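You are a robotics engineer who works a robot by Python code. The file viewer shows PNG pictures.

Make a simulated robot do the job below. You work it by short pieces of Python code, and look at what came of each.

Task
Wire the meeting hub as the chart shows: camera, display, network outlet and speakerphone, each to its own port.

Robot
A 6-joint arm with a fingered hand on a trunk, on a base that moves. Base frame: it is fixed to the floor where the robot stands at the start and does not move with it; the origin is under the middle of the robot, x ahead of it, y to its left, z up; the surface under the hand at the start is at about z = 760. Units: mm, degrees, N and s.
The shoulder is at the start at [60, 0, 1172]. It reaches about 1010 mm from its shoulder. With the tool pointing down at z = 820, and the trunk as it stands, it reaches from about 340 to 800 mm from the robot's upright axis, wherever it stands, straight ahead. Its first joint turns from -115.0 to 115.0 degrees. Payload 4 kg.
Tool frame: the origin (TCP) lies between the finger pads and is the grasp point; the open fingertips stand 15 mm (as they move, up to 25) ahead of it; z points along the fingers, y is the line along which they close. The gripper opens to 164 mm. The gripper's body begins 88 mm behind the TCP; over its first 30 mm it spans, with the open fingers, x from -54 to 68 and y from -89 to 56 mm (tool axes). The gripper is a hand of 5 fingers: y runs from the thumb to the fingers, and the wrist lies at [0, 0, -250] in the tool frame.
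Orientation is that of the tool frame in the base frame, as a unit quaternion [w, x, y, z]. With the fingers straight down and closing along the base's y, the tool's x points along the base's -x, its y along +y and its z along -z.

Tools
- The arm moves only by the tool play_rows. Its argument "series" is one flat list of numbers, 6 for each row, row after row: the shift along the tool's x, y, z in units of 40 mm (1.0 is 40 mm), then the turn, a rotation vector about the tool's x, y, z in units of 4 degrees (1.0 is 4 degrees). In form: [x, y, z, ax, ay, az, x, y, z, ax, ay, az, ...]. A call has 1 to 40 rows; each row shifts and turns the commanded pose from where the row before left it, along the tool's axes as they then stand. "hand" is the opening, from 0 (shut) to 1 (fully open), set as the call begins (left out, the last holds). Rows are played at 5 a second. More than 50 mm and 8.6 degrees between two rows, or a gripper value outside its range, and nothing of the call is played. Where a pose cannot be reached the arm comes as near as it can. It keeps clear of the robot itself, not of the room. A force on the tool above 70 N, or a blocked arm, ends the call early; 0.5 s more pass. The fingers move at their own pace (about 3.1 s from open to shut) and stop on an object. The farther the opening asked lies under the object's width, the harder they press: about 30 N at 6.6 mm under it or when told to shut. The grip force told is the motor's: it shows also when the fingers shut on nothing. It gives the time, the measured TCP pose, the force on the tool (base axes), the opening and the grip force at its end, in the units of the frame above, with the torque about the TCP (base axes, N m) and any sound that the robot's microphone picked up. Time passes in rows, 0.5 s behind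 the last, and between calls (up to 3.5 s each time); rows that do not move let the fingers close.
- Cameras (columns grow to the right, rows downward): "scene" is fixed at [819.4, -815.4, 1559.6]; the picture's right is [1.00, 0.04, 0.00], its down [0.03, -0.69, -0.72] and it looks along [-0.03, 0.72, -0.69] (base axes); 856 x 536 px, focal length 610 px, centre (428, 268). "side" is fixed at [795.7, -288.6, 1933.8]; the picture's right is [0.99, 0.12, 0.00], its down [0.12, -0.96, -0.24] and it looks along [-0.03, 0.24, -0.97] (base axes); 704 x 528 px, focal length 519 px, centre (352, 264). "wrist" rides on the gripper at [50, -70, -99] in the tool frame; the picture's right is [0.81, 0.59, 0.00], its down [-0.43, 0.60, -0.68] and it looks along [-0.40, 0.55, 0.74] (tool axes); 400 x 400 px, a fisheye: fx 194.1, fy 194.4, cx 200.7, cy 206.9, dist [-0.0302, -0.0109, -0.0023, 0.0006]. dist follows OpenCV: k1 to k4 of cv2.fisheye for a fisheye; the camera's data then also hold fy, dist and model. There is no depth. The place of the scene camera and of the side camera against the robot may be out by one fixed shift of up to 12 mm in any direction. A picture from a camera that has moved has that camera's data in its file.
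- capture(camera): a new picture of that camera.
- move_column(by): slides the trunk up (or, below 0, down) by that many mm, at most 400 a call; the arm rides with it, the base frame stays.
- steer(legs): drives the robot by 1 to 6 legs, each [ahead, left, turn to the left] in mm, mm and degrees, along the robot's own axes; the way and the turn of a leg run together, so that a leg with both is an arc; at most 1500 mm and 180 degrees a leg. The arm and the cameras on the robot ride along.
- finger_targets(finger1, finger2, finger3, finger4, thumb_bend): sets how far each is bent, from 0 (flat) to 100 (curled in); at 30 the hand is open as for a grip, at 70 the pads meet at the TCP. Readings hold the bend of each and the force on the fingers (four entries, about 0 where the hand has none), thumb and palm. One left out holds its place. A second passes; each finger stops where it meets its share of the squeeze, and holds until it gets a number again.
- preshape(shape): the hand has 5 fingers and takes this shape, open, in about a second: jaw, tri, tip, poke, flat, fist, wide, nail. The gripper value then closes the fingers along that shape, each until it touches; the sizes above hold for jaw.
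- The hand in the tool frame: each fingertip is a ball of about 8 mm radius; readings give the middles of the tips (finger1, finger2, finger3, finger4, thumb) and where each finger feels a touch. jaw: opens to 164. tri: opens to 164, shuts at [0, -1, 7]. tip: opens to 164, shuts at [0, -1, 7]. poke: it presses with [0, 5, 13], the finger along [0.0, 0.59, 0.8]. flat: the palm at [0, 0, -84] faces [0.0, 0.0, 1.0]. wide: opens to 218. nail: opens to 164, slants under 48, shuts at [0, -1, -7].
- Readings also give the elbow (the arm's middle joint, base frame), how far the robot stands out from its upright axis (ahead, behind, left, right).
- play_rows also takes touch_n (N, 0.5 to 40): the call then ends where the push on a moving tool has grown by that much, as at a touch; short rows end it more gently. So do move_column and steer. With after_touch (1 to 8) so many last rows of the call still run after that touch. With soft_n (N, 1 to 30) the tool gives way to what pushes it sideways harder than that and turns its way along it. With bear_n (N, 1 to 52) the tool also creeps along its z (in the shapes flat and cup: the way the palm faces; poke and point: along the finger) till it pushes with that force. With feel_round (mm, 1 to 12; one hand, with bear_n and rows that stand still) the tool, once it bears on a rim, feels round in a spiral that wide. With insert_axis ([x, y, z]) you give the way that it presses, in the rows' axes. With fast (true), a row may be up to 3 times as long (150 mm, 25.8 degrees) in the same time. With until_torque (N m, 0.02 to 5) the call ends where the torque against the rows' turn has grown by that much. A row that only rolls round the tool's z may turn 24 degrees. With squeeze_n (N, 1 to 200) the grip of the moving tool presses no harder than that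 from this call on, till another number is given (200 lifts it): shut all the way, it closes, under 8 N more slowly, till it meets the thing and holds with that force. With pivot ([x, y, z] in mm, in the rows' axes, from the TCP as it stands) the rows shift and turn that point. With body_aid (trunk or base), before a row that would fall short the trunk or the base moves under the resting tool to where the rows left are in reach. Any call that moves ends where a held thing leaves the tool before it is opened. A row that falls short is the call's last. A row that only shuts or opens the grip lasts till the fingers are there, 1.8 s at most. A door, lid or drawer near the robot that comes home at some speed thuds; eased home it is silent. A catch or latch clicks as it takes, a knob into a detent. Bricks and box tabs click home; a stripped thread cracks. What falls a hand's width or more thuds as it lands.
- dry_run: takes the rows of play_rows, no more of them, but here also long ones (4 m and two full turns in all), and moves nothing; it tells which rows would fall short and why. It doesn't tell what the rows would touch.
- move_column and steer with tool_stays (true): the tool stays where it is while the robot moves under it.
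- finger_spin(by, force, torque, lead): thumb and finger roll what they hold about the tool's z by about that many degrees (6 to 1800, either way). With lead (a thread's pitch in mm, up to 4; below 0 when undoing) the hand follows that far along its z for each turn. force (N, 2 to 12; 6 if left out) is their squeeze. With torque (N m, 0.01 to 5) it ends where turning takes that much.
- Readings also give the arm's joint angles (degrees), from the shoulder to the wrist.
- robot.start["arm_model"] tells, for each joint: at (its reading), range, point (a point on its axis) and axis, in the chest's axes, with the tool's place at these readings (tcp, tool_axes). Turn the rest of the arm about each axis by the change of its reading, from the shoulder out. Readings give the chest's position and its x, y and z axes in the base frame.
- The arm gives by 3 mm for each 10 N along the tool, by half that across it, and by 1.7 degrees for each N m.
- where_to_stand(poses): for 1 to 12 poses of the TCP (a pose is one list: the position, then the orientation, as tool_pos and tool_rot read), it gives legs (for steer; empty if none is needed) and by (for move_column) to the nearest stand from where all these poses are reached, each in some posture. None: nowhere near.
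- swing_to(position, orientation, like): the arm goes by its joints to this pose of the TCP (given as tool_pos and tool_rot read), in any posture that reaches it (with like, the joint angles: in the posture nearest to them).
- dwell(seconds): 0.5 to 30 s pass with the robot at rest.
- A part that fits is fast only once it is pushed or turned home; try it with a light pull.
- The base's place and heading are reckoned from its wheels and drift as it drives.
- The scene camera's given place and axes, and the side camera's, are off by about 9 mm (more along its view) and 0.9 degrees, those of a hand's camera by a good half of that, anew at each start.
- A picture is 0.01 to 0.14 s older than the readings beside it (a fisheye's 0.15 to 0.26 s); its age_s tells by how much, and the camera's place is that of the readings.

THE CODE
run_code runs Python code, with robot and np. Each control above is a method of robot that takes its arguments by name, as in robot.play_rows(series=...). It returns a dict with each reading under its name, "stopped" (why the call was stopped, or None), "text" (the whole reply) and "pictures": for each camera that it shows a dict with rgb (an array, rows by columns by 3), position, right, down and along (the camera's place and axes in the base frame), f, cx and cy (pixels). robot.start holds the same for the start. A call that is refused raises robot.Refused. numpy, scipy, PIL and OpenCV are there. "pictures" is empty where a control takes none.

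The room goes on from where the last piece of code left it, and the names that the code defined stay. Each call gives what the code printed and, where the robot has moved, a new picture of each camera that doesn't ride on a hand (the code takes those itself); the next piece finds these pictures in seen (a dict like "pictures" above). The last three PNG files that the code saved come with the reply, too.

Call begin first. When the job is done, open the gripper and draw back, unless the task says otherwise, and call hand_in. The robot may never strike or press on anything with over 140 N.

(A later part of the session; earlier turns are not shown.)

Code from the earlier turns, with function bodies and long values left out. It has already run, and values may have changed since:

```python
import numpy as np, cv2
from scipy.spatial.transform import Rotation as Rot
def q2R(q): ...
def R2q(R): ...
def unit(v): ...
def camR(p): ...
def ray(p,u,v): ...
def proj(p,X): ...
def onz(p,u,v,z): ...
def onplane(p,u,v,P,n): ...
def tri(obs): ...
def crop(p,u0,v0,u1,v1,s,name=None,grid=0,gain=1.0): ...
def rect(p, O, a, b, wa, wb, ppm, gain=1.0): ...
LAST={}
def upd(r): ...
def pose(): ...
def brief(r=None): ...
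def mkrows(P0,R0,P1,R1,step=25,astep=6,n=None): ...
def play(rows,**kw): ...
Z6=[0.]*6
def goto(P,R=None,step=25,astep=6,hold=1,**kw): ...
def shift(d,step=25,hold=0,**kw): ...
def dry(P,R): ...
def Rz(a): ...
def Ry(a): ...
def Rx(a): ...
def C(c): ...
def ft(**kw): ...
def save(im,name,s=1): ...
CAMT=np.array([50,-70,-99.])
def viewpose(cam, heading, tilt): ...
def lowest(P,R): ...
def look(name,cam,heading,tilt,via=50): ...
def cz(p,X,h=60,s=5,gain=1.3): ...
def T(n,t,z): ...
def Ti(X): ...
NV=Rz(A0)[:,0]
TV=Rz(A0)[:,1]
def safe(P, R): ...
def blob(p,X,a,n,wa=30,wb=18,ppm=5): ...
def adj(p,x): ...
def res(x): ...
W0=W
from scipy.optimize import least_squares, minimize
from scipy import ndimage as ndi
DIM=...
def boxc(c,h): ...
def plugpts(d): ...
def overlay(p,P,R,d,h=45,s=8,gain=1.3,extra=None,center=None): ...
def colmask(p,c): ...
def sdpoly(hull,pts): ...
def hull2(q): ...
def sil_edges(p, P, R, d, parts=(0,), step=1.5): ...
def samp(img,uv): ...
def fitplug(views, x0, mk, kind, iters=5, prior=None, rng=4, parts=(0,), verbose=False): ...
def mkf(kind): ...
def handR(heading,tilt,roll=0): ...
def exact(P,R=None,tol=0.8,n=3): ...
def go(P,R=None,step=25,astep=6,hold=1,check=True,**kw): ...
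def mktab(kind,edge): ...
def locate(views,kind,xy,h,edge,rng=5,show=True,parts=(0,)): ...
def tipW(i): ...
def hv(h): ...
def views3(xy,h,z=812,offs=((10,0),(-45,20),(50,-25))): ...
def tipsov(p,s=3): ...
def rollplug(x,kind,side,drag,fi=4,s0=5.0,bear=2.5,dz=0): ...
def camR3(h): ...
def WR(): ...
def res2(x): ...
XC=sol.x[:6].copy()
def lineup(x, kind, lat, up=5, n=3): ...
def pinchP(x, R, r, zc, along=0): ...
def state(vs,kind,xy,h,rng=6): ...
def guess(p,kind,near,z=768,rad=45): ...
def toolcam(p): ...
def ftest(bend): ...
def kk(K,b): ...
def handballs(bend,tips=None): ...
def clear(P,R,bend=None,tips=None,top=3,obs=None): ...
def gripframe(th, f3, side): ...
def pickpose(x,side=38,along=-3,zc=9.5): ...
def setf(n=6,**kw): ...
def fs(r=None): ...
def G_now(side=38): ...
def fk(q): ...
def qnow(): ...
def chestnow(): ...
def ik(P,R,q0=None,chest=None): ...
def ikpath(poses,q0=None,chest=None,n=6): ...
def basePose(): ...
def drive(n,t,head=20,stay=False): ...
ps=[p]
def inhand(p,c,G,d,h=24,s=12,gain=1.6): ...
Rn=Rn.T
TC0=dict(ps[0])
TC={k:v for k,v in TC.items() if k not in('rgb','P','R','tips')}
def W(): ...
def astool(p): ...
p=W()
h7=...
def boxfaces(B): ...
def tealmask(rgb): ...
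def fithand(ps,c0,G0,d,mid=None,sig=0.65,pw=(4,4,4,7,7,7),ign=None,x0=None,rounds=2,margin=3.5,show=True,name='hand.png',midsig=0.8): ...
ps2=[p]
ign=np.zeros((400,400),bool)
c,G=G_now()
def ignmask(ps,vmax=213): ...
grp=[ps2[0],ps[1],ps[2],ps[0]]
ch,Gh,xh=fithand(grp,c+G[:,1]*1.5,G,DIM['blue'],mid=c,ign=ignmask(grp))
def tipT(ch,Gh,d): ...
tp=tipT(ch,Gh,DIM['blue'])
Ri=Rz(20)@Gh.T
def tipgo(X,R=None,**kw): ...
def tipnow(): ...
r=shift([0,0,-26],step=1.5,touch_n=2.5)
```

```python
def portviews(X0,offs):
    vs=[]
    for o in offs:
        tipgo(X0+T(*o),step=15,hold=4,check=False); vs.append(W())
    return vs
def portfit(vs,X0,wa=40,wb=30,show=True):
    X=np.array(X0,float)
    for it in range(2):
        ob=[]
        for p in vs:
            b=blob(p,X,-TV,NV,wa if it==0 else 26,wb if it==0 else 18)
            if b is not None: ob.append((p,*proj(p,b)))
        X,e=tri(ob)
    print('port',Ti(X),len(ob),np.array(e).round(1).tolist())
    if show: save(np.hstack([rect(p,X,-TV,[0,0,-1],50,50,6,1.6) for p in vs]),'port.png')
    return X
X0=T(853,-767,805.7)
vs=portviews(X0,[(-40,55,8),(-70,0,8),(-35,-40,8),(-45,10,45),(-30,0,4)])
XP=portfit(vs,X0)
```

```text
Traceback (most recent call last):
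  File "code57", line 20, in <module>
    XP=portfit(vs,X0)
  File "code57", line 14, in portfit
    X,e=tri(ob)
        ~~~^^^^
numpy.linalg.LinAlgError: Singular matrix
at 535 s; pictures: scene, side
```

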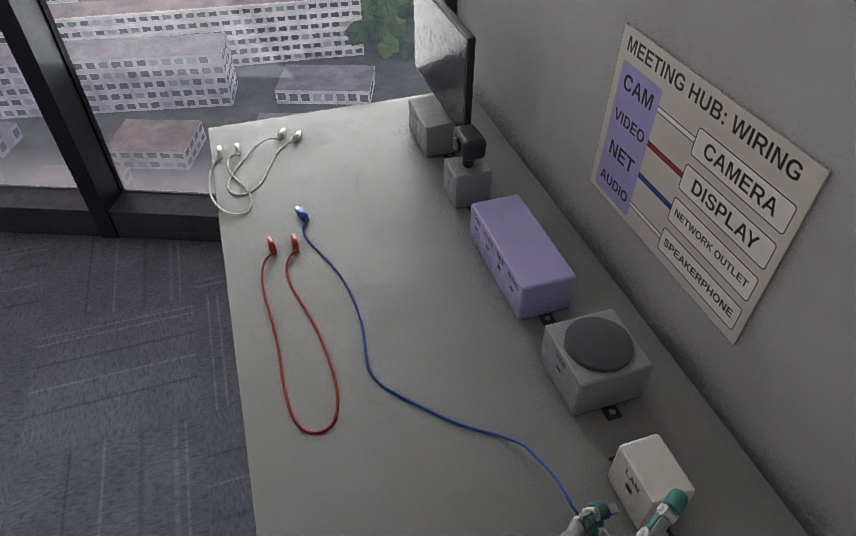

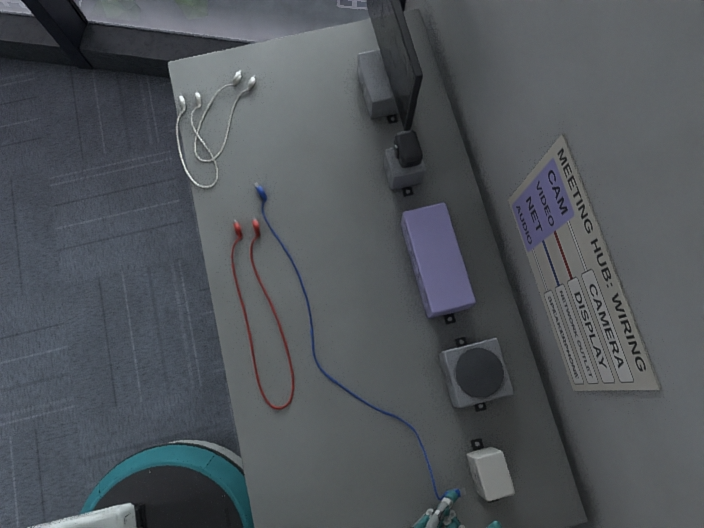

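```python
save(np.hstack([rect(p,X0,-TV,[0,0,-1],100,100,3,1.6) for p in vs]),'port.png')
save(np.hstack([q['rgb'] for q in vs[:4]]),'w.png')
```

```text
at 535 s; pictures: port.png, w.png
```

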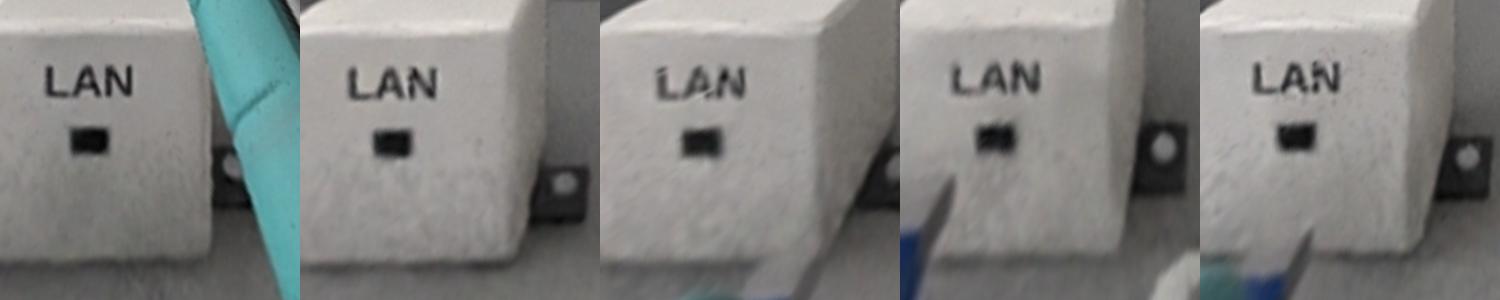

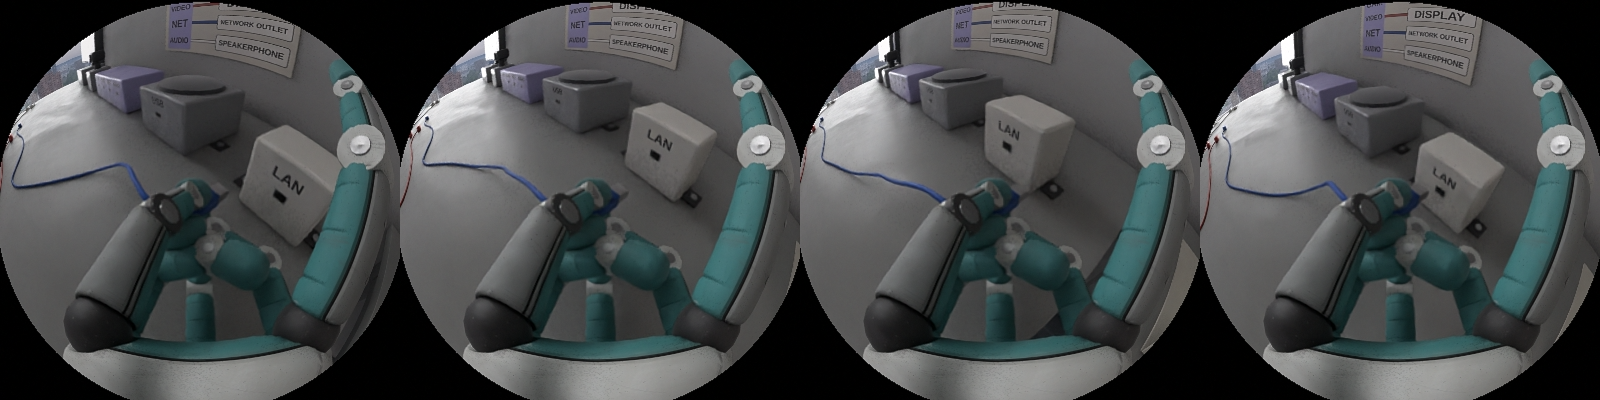

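```python
XP=portfit(vs,X0+T(0,19,3),30,20)
save(np.hstack([rect(p,XP,-TV,[0,0,-1],100,100,3,1.6) for p in vs]),'port.png')
for p in vs: 
    b=blob(p,XP,-TV,NV,26,18); print(Ti(b), Ti(p['P']+p['R']@tp))
```

```text
port [ 858.33 -745.78  803.57] 5 [[-0.0, 0.1], [0.4, 0.3], [-0.0, -0.6], [-0.3, -0.6], [-0.0, 0.9]]
[ 858.33 -745.76  803.65] [ 814.   -713.14  814.08]
[ 858.33 -745.26  803.66] [ 784.56 -764.94  814.7 ]
[ 858.33 -745.88  802.89] [ 817.16 -807.43  814.35]
[ 858.33 -746.38  803.17] [ 808.41 -757.77  849.98]
[ 858.33 -745.6   804.52] [ 826.3  -765.84  810.7 ]
at 535 s; pictures: port.png
```

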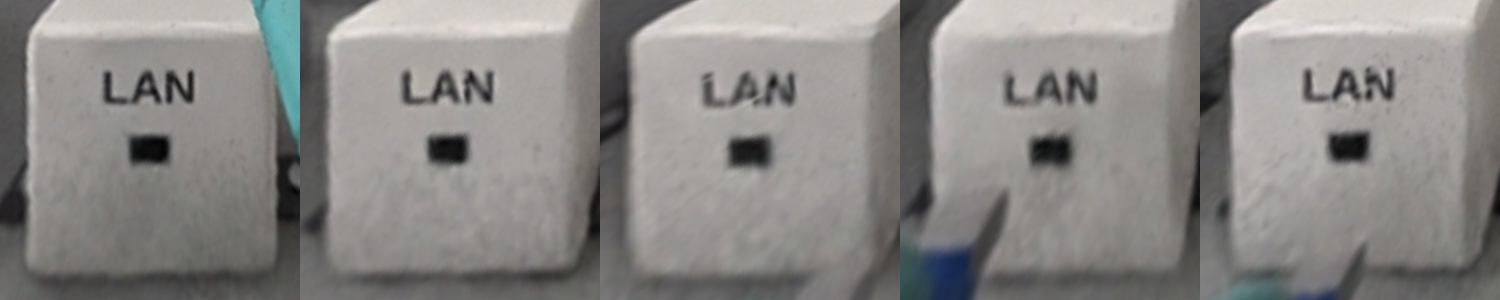

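```python
def mktemplate(vs,XP,w=50):
    st=[]
    for p in vs:
        b=blob(p,XP,-TV,NV,26,18)
        if b is not None: st.append(rect(p,b+[0,0,21],-TV,[0,0,-1],w,18,6).mean(2))
    st=[(s_-s_.mean())/s_.std() for s_ in st]; return np.mean(st,0).astype(np.float32)
def facepos(p,XP,tm=None,rng=7):
    tm=TM if tm is None else tm
    h_,w_=tm.shape; im=rect(p,XP+[0,0,21],-TV,[0,0,-1],w_/6+2*rng,18+2*rng,6).mean(2).astype(np.float32)
    r=cv2.matchTemplate(im,tm,cv2.TM_CCOEFF_NORMED); i,j=np.unravel_index(r.argmax(),r.shape)
    i=min(max(i,1),r.shape[0]-2); j=min(max(j,1),r.shape[1]-2)
    di=0.5*(r[i-1,j]-r[i+1,j])/(r[i-1,j]-2*r[i,j]+r[i+1,j]); dj=0.5*(r[i,j-1]-r[i,j+1])/(r[i,j-1]-2*r[i,j]+r[i,j+1])
    return XP-TV*((j+dj)/6-rng)-np.array([0,0,(i+di)/6-rng]),r[i,j]
TM=mktemplate(vs,XP,44)
def rel(p):
    X,sc_=facepos(p,XP); return Ti(p['P']+p['R']@tp-X),sc_
def portpoly(X,w,h): return [X+TV*a*w/2+[0,0,b*h/2] for a,b in((-1,-1),(1,-1),(1,1),(-1,1),(-1,-1))]
def shot(p,d,s=10,h=26,plain=False):
    X,_=facepos(p,XP); cen=p['P']+p['R']@tp; u,v=proj(p,cen).astype(int); gn=170/max(40,np.percentile(p['rgb'][v-h:v+h,u-h:u+h],92))
    return overlay(p,p['P']+p['R']@ch,p['R']@Gh,None if plain else d,h=h,s=s,gain=gn,center=cen,extra=None if plain else [portpoly(X,d['tw']+1.4,d['th']+1.4)])
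def servo(stand,bias=(0,0),n=4,tol=0.45):
    for i in range(n):
        p=W(); e,sc_=rel(p); print('  rel',e,'%.2f'%sc_); e=e-np.array([-stand,bias[0],bias[1]])
        if max(abs(e[1]),abs(e[2]))<tol or i==n-1: break
        shift(-T(*(e*[0.6,0.8,0.8])),step=3,hold=3)
    return p
D=DIM['blue']
tipgo(XP+T(-30,0,4),step=10); tipgo(XP+T(-12,0,0),step=5,hold=3)
a=servo(12)
r=shift(NV*7,step=1.5,hold=3); b=servo(5,n=3)
r=shift(NV*9,step=0.6,touch_n=2.5); brief(); play([Z6]*3); fs(); c_=W(); print(rel(c_))
save(np.vstack([np.hstack([shot(q,D,plain=pl) for q in (a,b,c_)]) for pl in (False,True)]),'ins.png')
```

```text
rel [-10.89  -0.45   0.47] 0.96
  rel [-12.61  -0.82   0.44] 0.96
  rel [-11.3   -0.15  -1.28] 0.97
  rel [-12.89  -0.15   1.16] 0.96
  rel [-5.01  1.41  0.12] 0.92
  rel [-5.06  1.37 -0.29] 0.93
  rel [-5.6  -0.89 -0.22] 0.92
t 546.3 pos [1038.8, -426.1, 815.3] F [-1.6, -0.4, 1.0] T [0.01, -0.02, 0.03] w 102.2 gf 10.5 ff [0.0, 0.0, 10.1, 0.1, 10.9, 0.1] stop stopped in row 11: the force on the tool changed by as much as was asked; the commanded pose now lies on the row's line, as far along as the tool got []
bend [5.0, 90.0, 63.0, 100.0, 84.0] f3 [-13.6  13.5   9.8] th [-0.2 -2.8  6.2] dist 21.4 skew 10 ff [0.0, 0.1, 10.1, 0.1, 10.9, 0.1] F [-2.41, -0.79, 0.96]
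(array([ 0.32, -1.47,  1.8 ]), np.float32(0.8373318))
at 547 s; pictures: scene, side, ins.png
```

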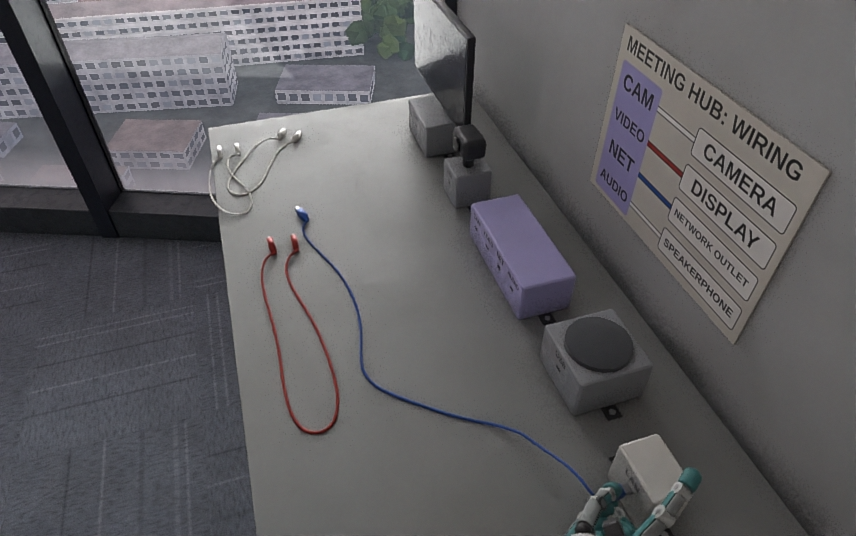

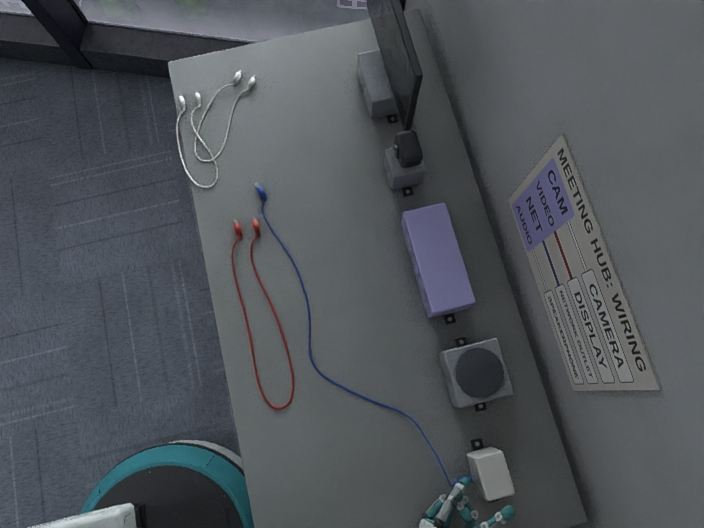

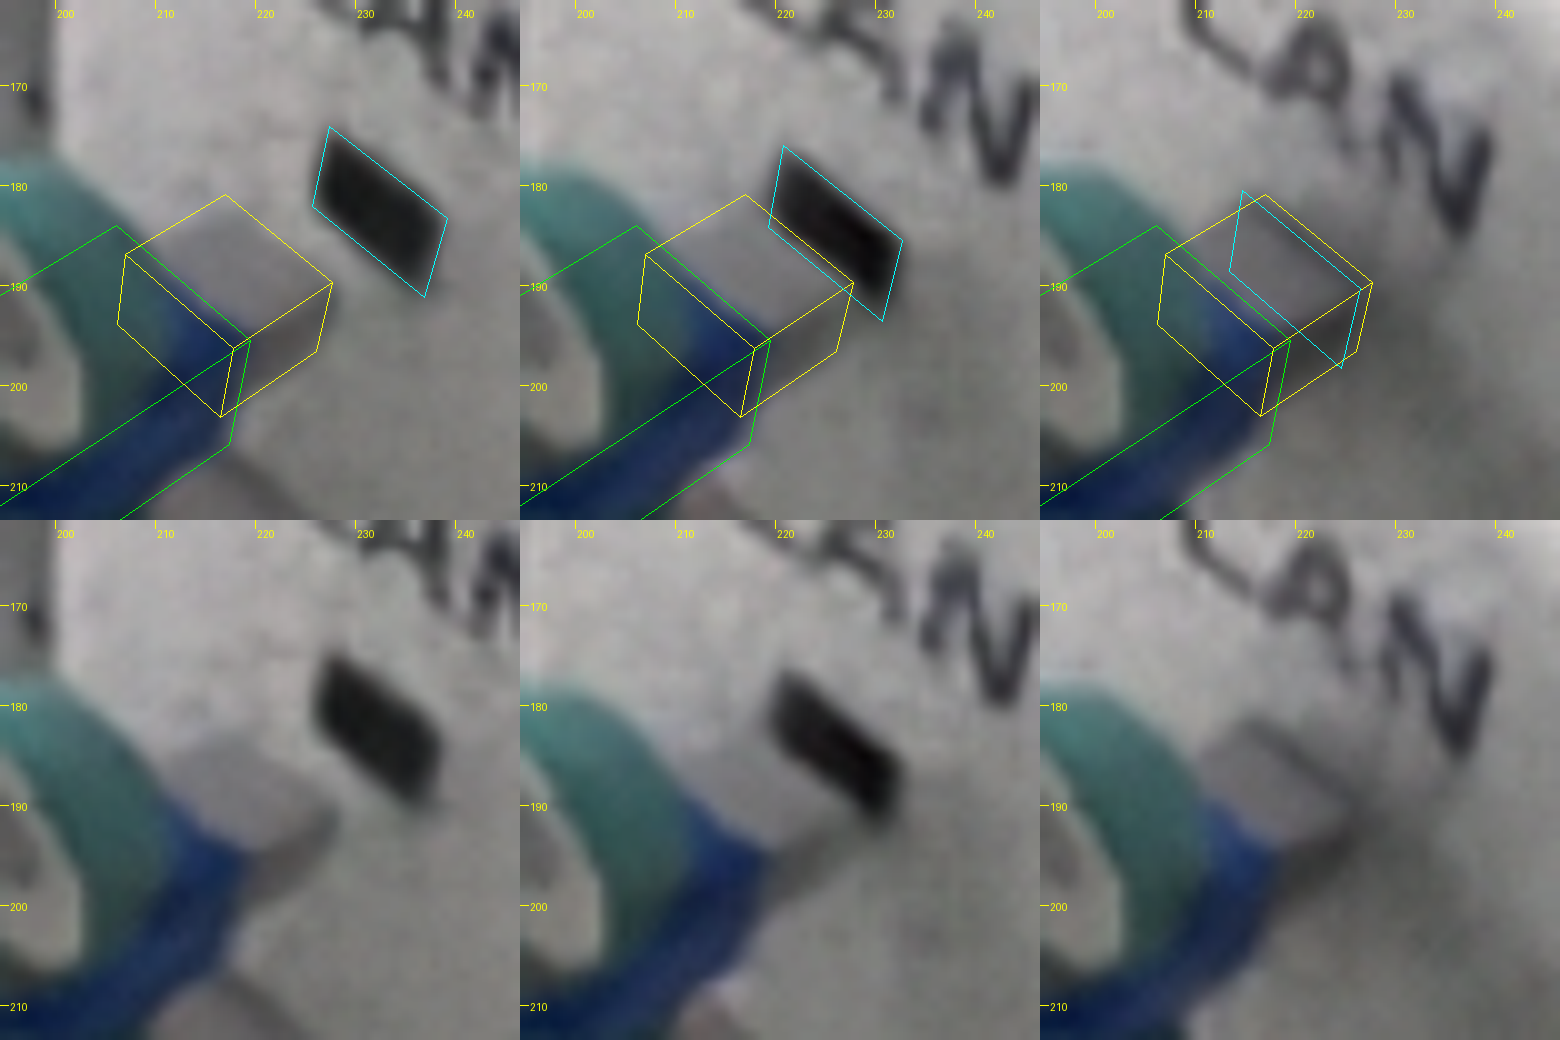

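```python
def Ft(): return Ti(LAST.get('mean force',LAST['ft_force']))
ims=[]
for k in range(3):
    r=shift(NV*1.5,step=0.5,hold=4); p=W(); ims.append(p); print('F',Ft(),'rel',rel(p)[0],[ (k_,v) for k_,v in r.items() if 'sound' in k_]); fs()
    if Ft()[0]<-7: break
save(np.vstack([np.hstack([shot(q,D,plain=pl) for q in ims]) for pl in (False,True)]),'ins.png')
```

```text
F [-2.34  0.15  0.88] rel [ 0.41 -1.39  1.68] []
bend [5.0, 90.0, 63.0, 100.0, 84.0] f3 [-13.6  13.5   9.8] th [-0.2 -2.8  6.2] dist 21.4 skew 10 ff [0.1, 0.0, 10.1, 0.0, 10.9, 0.0] F [-2.25, -0.66, 0.88]
F [-4.22 -0.06  1.64] rel [ 1.84 -2.2   1.69] []
bend [5.0, 90.0, 63.0, 100.0, 84.0] f3 [-13.6  13.5   9.8] th [-0.2 -2.8  6.2] dist 21.4 skew 10 ff [0.0, 0.0, 10.0, 0.0, 11.5, 0.1] F [-3.95, -1.5, 1.64]
F [-3.13 -0.09  1.25] rel [ 3.34 -1.96  1.31] []
bend [5.0, 90.0, 63.0, 100.0, 84.0] f3 [-13.6  13.5   9.8] th [-0.2 -2.8  6.2] dist 21.4 skew 10 ff [0.0, 0.0, 10.3, 0.1, 11.5, 0.0] F [-2.91, -1.15, 1.25]
at 552 s; pictures: scene, side, ins.png
```

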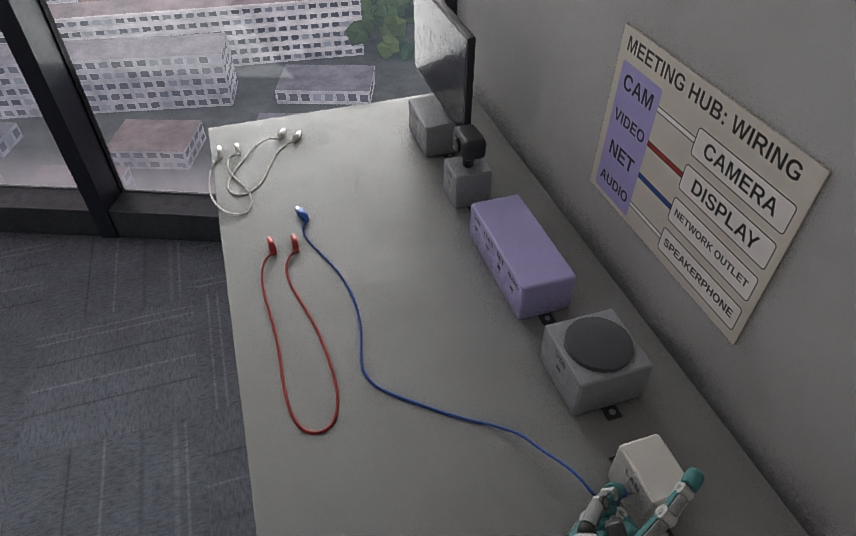

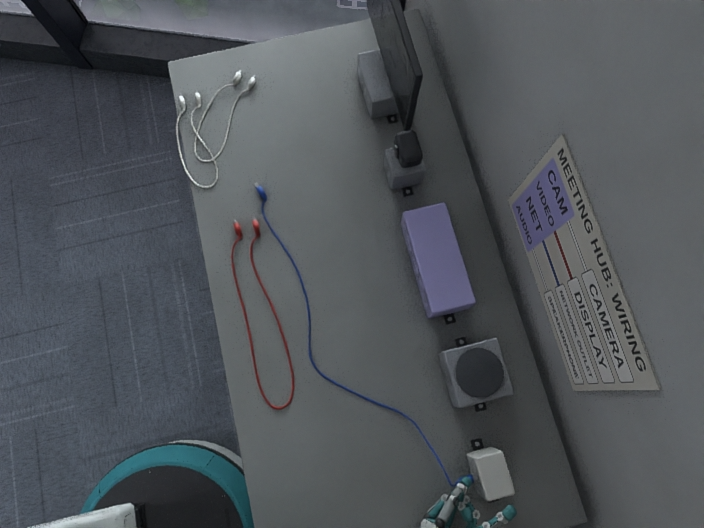

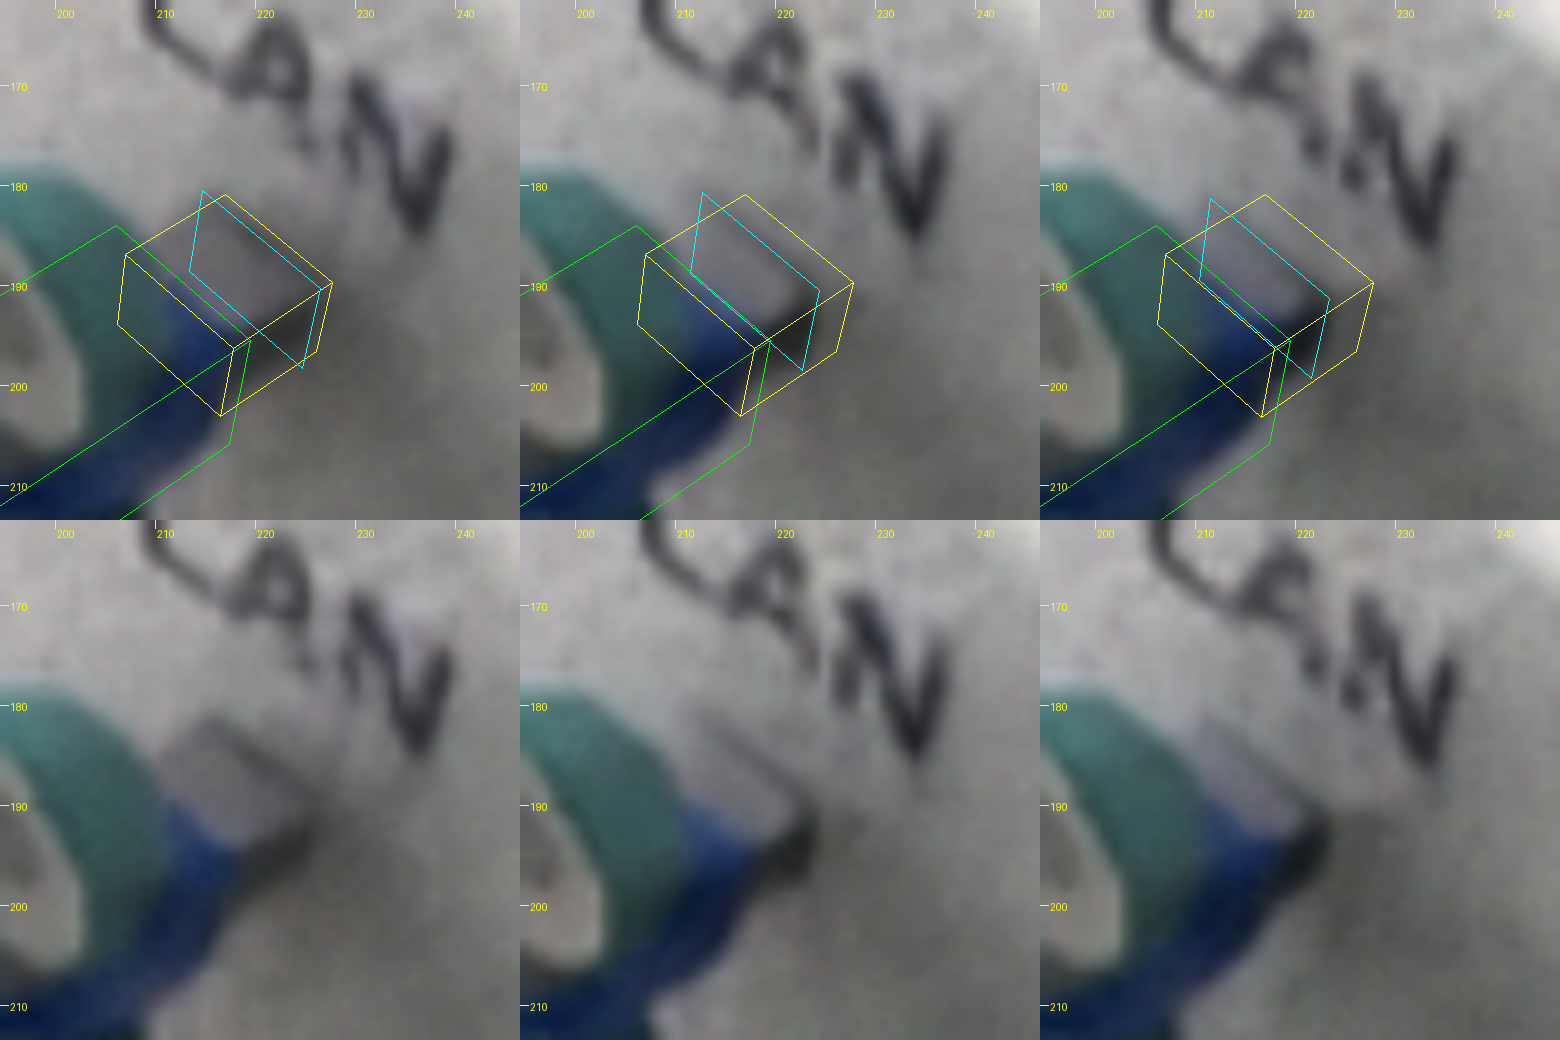

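```python
ims=[]
def snd(r): return [l for l in r['text'].split('\n') if any(w in l.lower() for w in('sound','click','heard','thud'))]
for k in range(7):
    r=shift(NV*1.5+[0,0,0.25*(Ft()[2]>1)],step=0.5,hold=4); p=W(); ims.append(p); print('F',Ft(),'rel',rel(p)[0],snd(r),r['finger forces'],r['fingertips'][2],r['fingertips'][4])
    if Ft()[0]<-11: break
save(np.hstack([shot(q,D,plain=True) for q in ims[::-2][:3][::-1]]),'ins.png')
```

```text
F [-3.65 -0.05  1.57] rel [ 3.29 -2.43  2.07] [] [0.0, 0.0, 10.3, 0.0, 11.6, 0.1] [-13.6, 13.5, 9.8] [-0.2, -2.8, 6.2]
F [-5.59 -0.44  2.15] rel [ 4.75 -1.32  1.14] [] [0.0, 0.0, 10.2, 0.0, 12.0, 0.1] [-13.6, 13.5, 9.8] [-0.2, -2.8, 6.2]
F [-6.82 -0.24  0.15] rel [ 6.57 -2.06  1.92] [] [0.1, 0.1, 10.9, 0.0, 11.1, 0.0] [-14.2, 13.5, 11.1] [-0.2, -2.8, 6.2]
F [-6.64  0.37  1.79] rel [ 6.76 -3.58  1.72] [] [0.0, 0.0, 10.3, 0.1, 12.1, 0.1] [-14.2, 13.5, 11.1] [-0.4, -4.3, 6.8]
F [-9.17 -1.07  1.85] rel [ 7.49 -3.44  2.09] [] [0.0, 0.1, 10.9, 0.0, 12.2, 0.1] [-16.5, 11.8, 10.0] [-0.4, -4.3, 6.8]
F [-9.72 -1.19  1.02] rel [ 9.95 -2.33  0.16] [] [0.0, 0.0, 11.4, 0.0, 11.9, 0.0] [-16.5, 11.8, 10.0] [-0.4, -4.3, 6.8]
F [-10.46  -1.97   1.11] rel [10.58 -2.43  0.17] [] [0.0, 0.1, 11.6, 0.1, 12.3, 0.0] [-15.2, 11.8, 9.5] [-0.4, -4.3, 6.8]
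at 563 s; pictures: scene, side, ins.png
```

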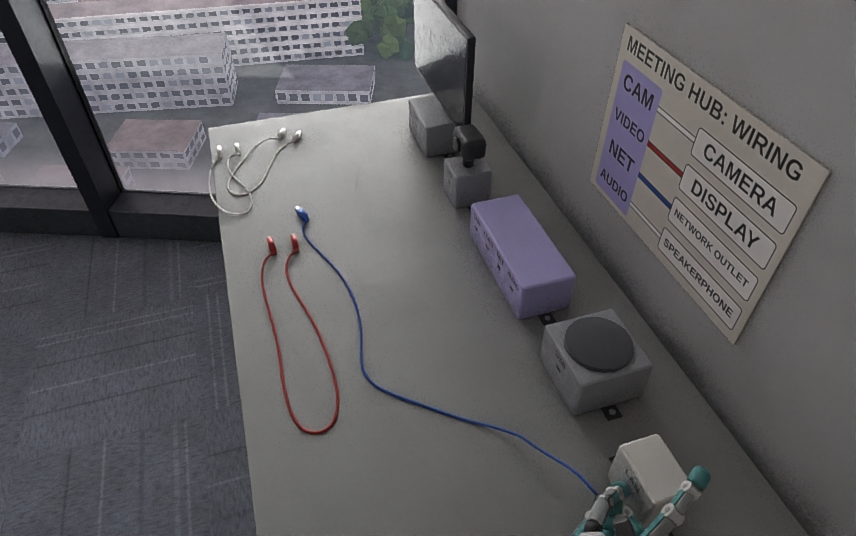

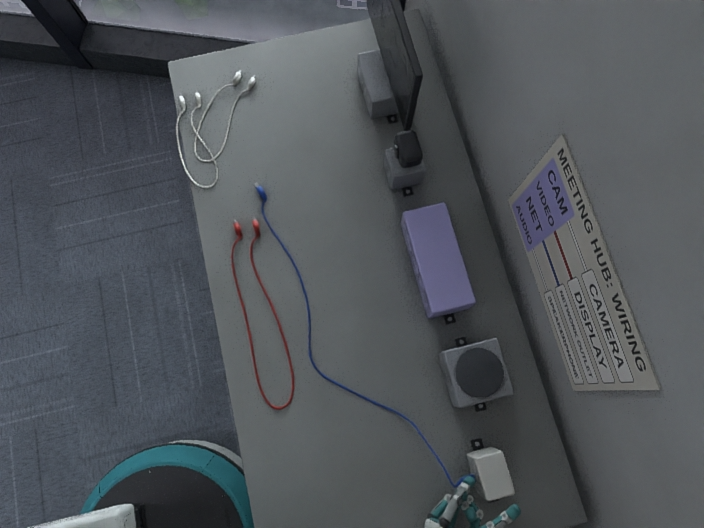

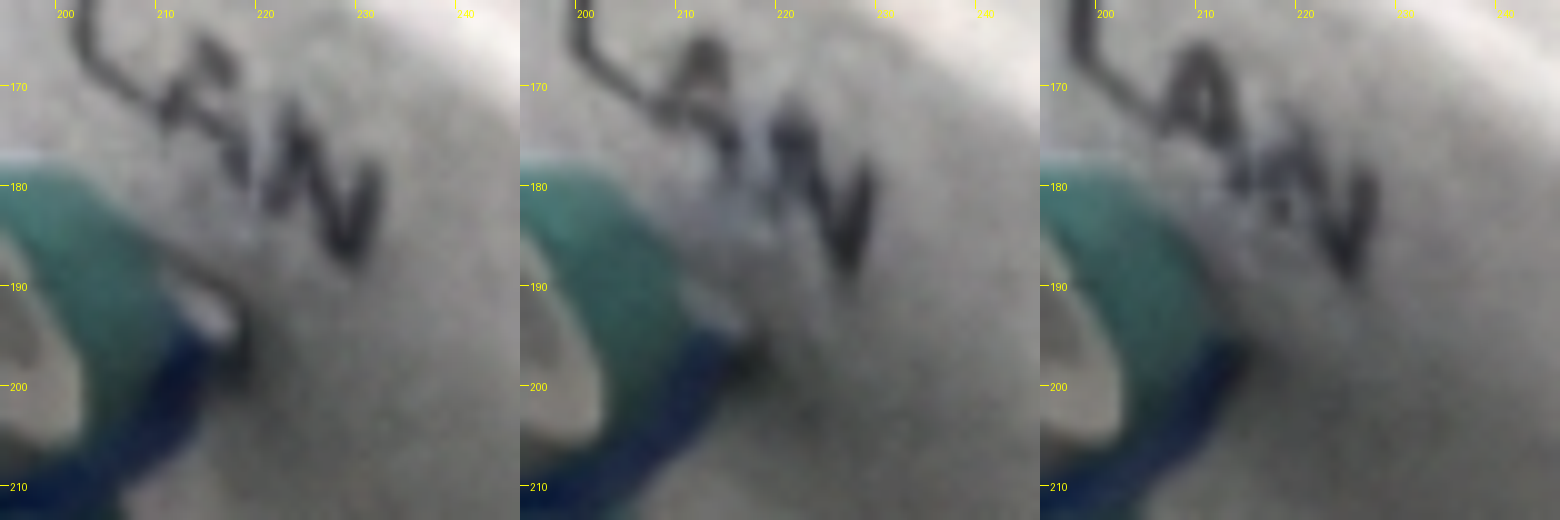

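```python
ims=[]
for k in range(6):
    r=shift(NV*1.5+TV*0.2*np.sign(Ft()[1])*(abs(Ft()[1])>1),step=0.5,hold=4); p=W(); ims.append(p); print('F',Ft(),'rel',rel(p)[0],snd(r),r['finger forces'],r['fingertips'][2],r['fingertips'][4])
    if Ft()[0]<-17 or snd(r): break
print(r['text'])
save(np.hstack([shot(q,D,plain=True) for q in ims[::-2][:3][::-1]]),'ins.png')
```

```text
F [-11.4   -1.99  -0.57] rel [11.81 -2.78  0.22] [] [0.1, 0.0, 12.5, 0.0, 11.2, 0.0] [-16.0, 10.8, 8.6] [-0.4, -4.3, 6.8]
F [-12.48  -2.15  -1.3 ] rel [14.25 -3.07 -0.13] [] [0.0, 0.1, 12.8, 0.0, 10.8, 0.0] [-18.2, 9.6, 8.5] [-0.4, -4.3, 6.8]
F [-12.73  -1.68  -0.82] rel [14.69 -4.41  1.06] [] [0.1, 0.0, 12.7, 0.0, 11.0, 0.0] [-19.0, 9.8, 9.4] [-0.4, -4.3, 6.8]
F [-13.1   -1.51   0.83] rel [15.48 -4.88  1.81] [] [0.1, 0.0, 12.1, 0.0, 12.7, 0.1] [-18.9, 8.8, 9.0] [-0.4, -4.3, 6.8]
F [-14.62  -1.97  -0.05] rel [17.88 -3.03 -0.59] [] [0.1, 0.1, 12.4, 0.0, 13.8, 0.1] [-18.9, 8.8, 9.0] [-0.4, -4.3, 6.8]
F [-1.99  1.26 -4.3 ] rel [19.76 -3.55 -8.05] [] [0.0, 0.0, 10.1, 0.0, 5.9, 0.0] [-15.3, 5.2, 6.9] [0.0, -13.9, 7.7]
time_s: 573.1
tool_pos: [1055.8, -421.3, 809.0]
tool_rot: [-0.553, 0.761, 0.121, 0.318]
ft_force: [-2.3, 0.5, -4.3]
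wrist_torque: [-0.03, -0.04, 0.0]
grip_width: 99.9
gripper_force: 8.1
shape: fingers
bend: [5.0, 90.0, 67.0, 100.0, 70.0]
finger forces: [0.0, 0.0, 10.1, 0.0, 5.9, 0.0]
fingertips: [[111.3, -36.0, -10.1], [-7.5, -13.1, -29.3], [-15.3, 5.2, 6.9], [21.8, 6.5, -53.1], [0.0, -13.9, 7.7]]
touch: [-, -, [-12.2, 1.1, 6.3], -, [-3.8, -8.2, 9.4]]
joint angles: [8.7, 59.4, 0.0, 76.0, 106.0, 60.4, 4.4]
elbow: [660.2, -712.1, 1116.1]
joints allow a turn about the tool's z of: [160.0, -170.0]
trunk travel left (down, up): [-500.0, 490.0]
robot x, y, heading: [287.9, -790.9, 19.8]
stands out: [915.0, 338.0, 308.0, 308.0]
chest position: [290.5, -792.6, 971.7]
chest axes: [[0.9413, 0.3377, -0.0027], [-0.3377, 0.9413, -0.0008], [0.0023, 0.0016, 1.0]]
stopped in row 5: the held thing left the tool; the commanded pose is now the measured one
at 573 s; pictures: scene, side, ins.png
```

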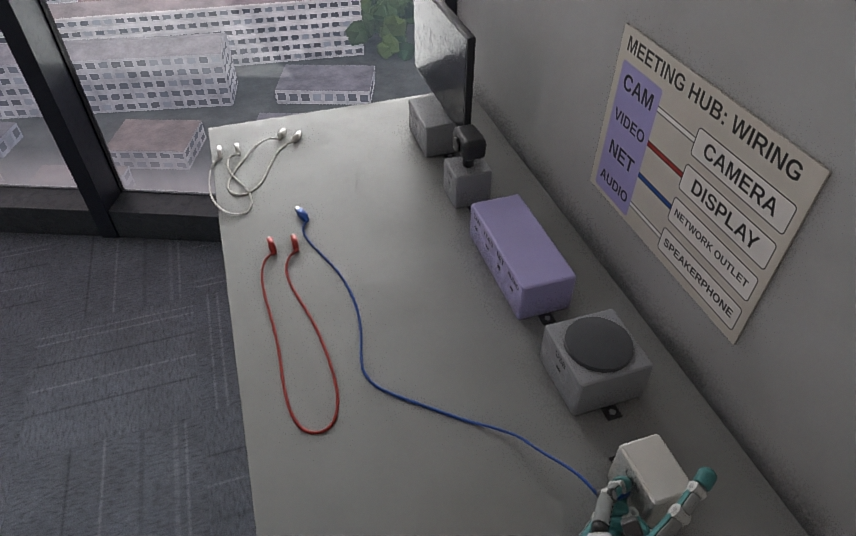

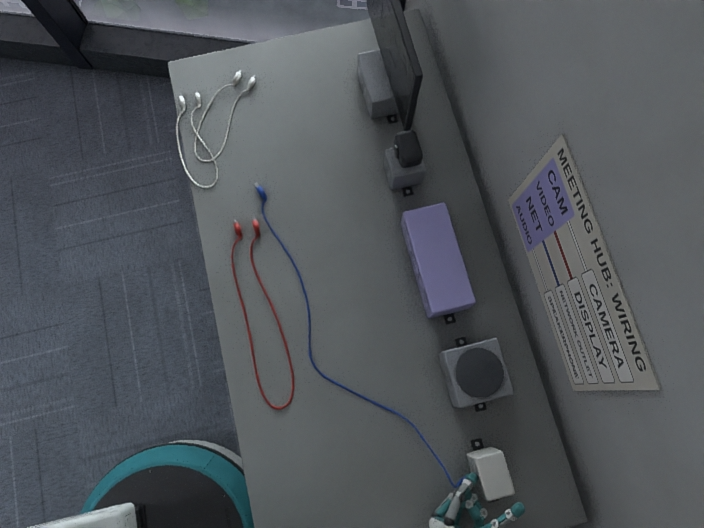

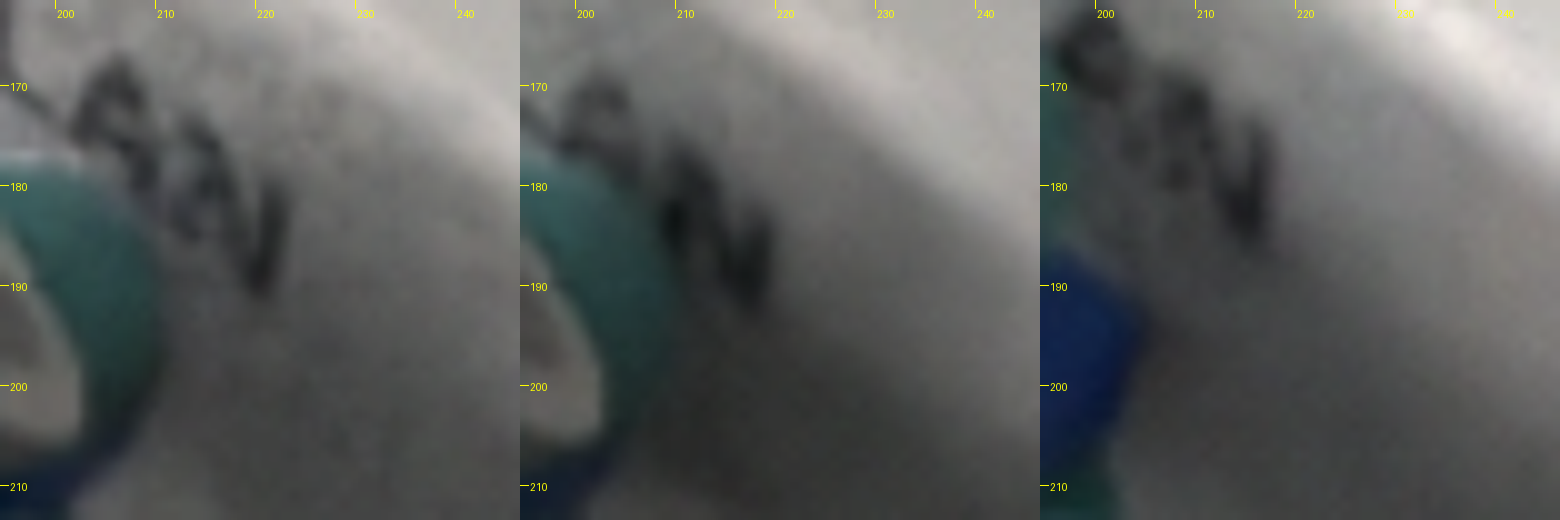

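```python
upd(robot.dwell(seconds=1)); fs(); p=W()
crop(p,140,130,260,250,8,'c.png',10,2.0)
```

```text
bend [5.0, 90.0, 66.0, 100.0, 73.0] f3 [-15.7   7.3   7.8] th [  0.2 -10.5   8.7] dist 23.9 skew -2 ff [0.0, 0.0, 8.9, 0.0, 11.6, 0.1] F [-4.52, 0.68, 0.17]
at 574 s; pictures: scene, side, c.png
```

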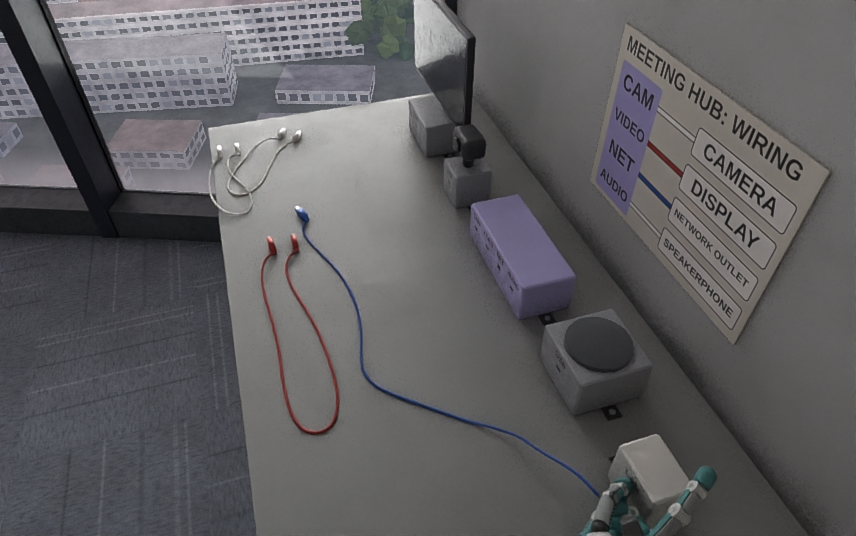

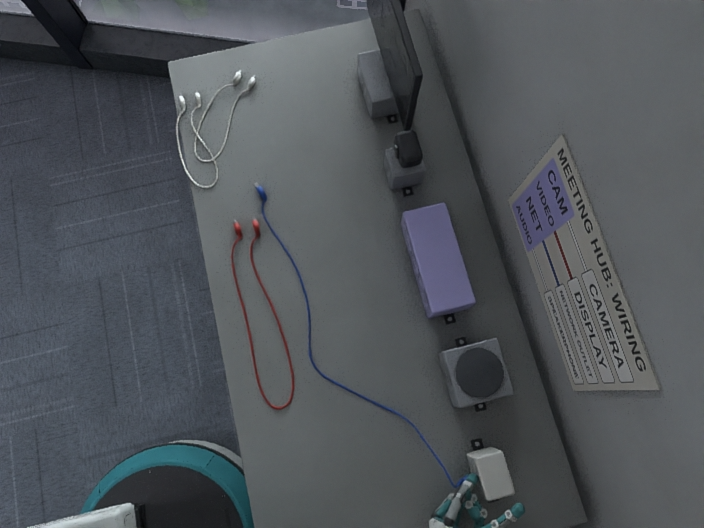

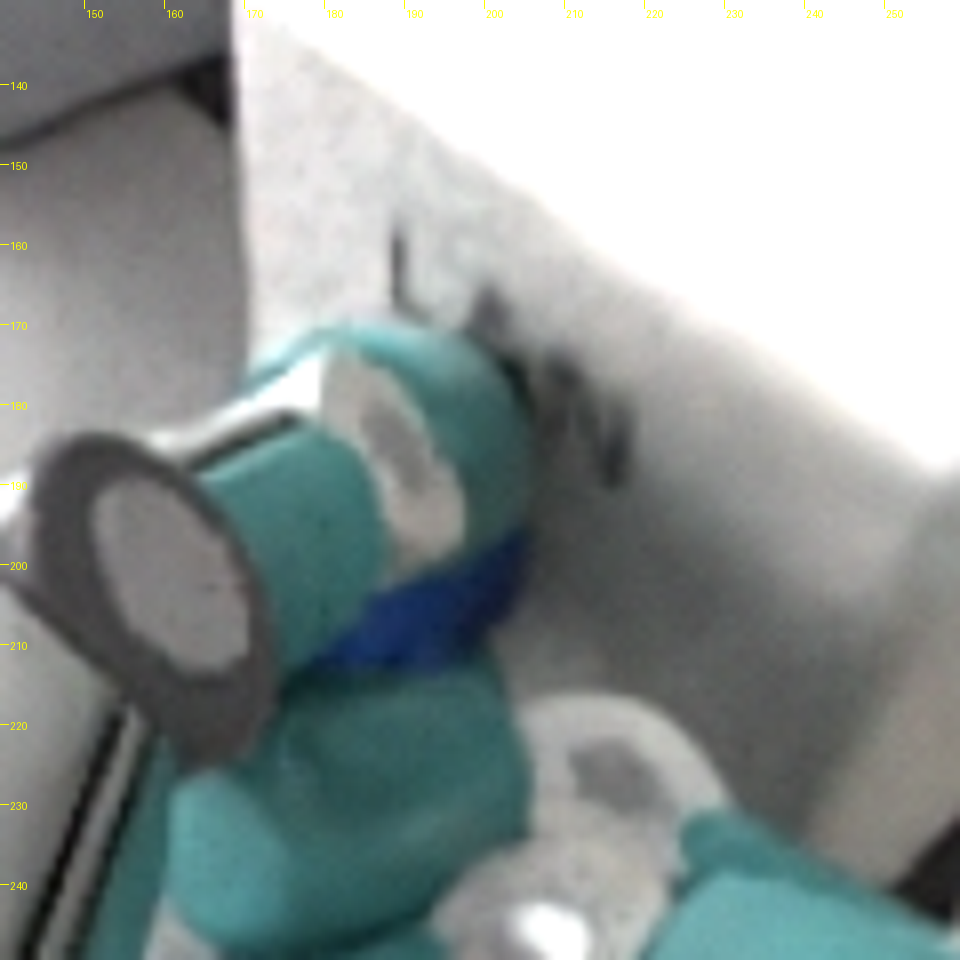

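```python
shift(-NV*3,step=1,hold=3); print(Ft())
r=ft(finger3=59,thumb_bend=60); fs(); r=ft(finger3=59,thumb_bend=60); fs()
r=shift(T(-12,-28,2),step=3,touch_n=4,hold=3); brief(); a=W()
r=shift(T(-10,-5,25),step=5,touch_n=4,hold=3); brief(); b=W()
save(np.hstack([cz(q,XP-NV*15,45,8,1.8) for q in (a,b)]),'c.png')
```

```text
[3.32 3.16 0.91]
bend [5.0, 90.0, 58.0, 100.0, 60.0] f3 [-24.4  18.8   9.6] th [  0.  -32.7   9.1] dist 57.0 skew 1 ff [0.0, 0.0, 12.1, 0.1, 0.1, 0.0] F [0.49, 2.85, 6.27]
bend [5.0, 90.0, 59.0, 100.0, 60.0] f3 [-19.1  22.8   7.9] th [  0.2 -27.    4.2] dist 53.5 skew 4 ff [0.1, 0.0, 13.6, 0.0, 0.0, 0.1] F [-2.46, 3.64, 13.57]
t 580.8 pos [1053.1, -452.1, 818.1] F [-0.41, 3.35, 10.49] T [-0.34, 0.18, -0.09] w 97.7 gf 5.4 ff [0.0, 0.0, 11.2, 0.0, 0.0, 0.0] stop None []
t 582.8 pos [1045.5, -464.8, 836.1] F [0.12, 0.07, 0.15] T [-0.02, 0.01, -0.03] w 97.7 gf 0.2 ff [0.0, 0.1, 0.1, 0.0, 0.0, 0.0] stop None []
at 583 s; pictures: scene, side, c.png
```

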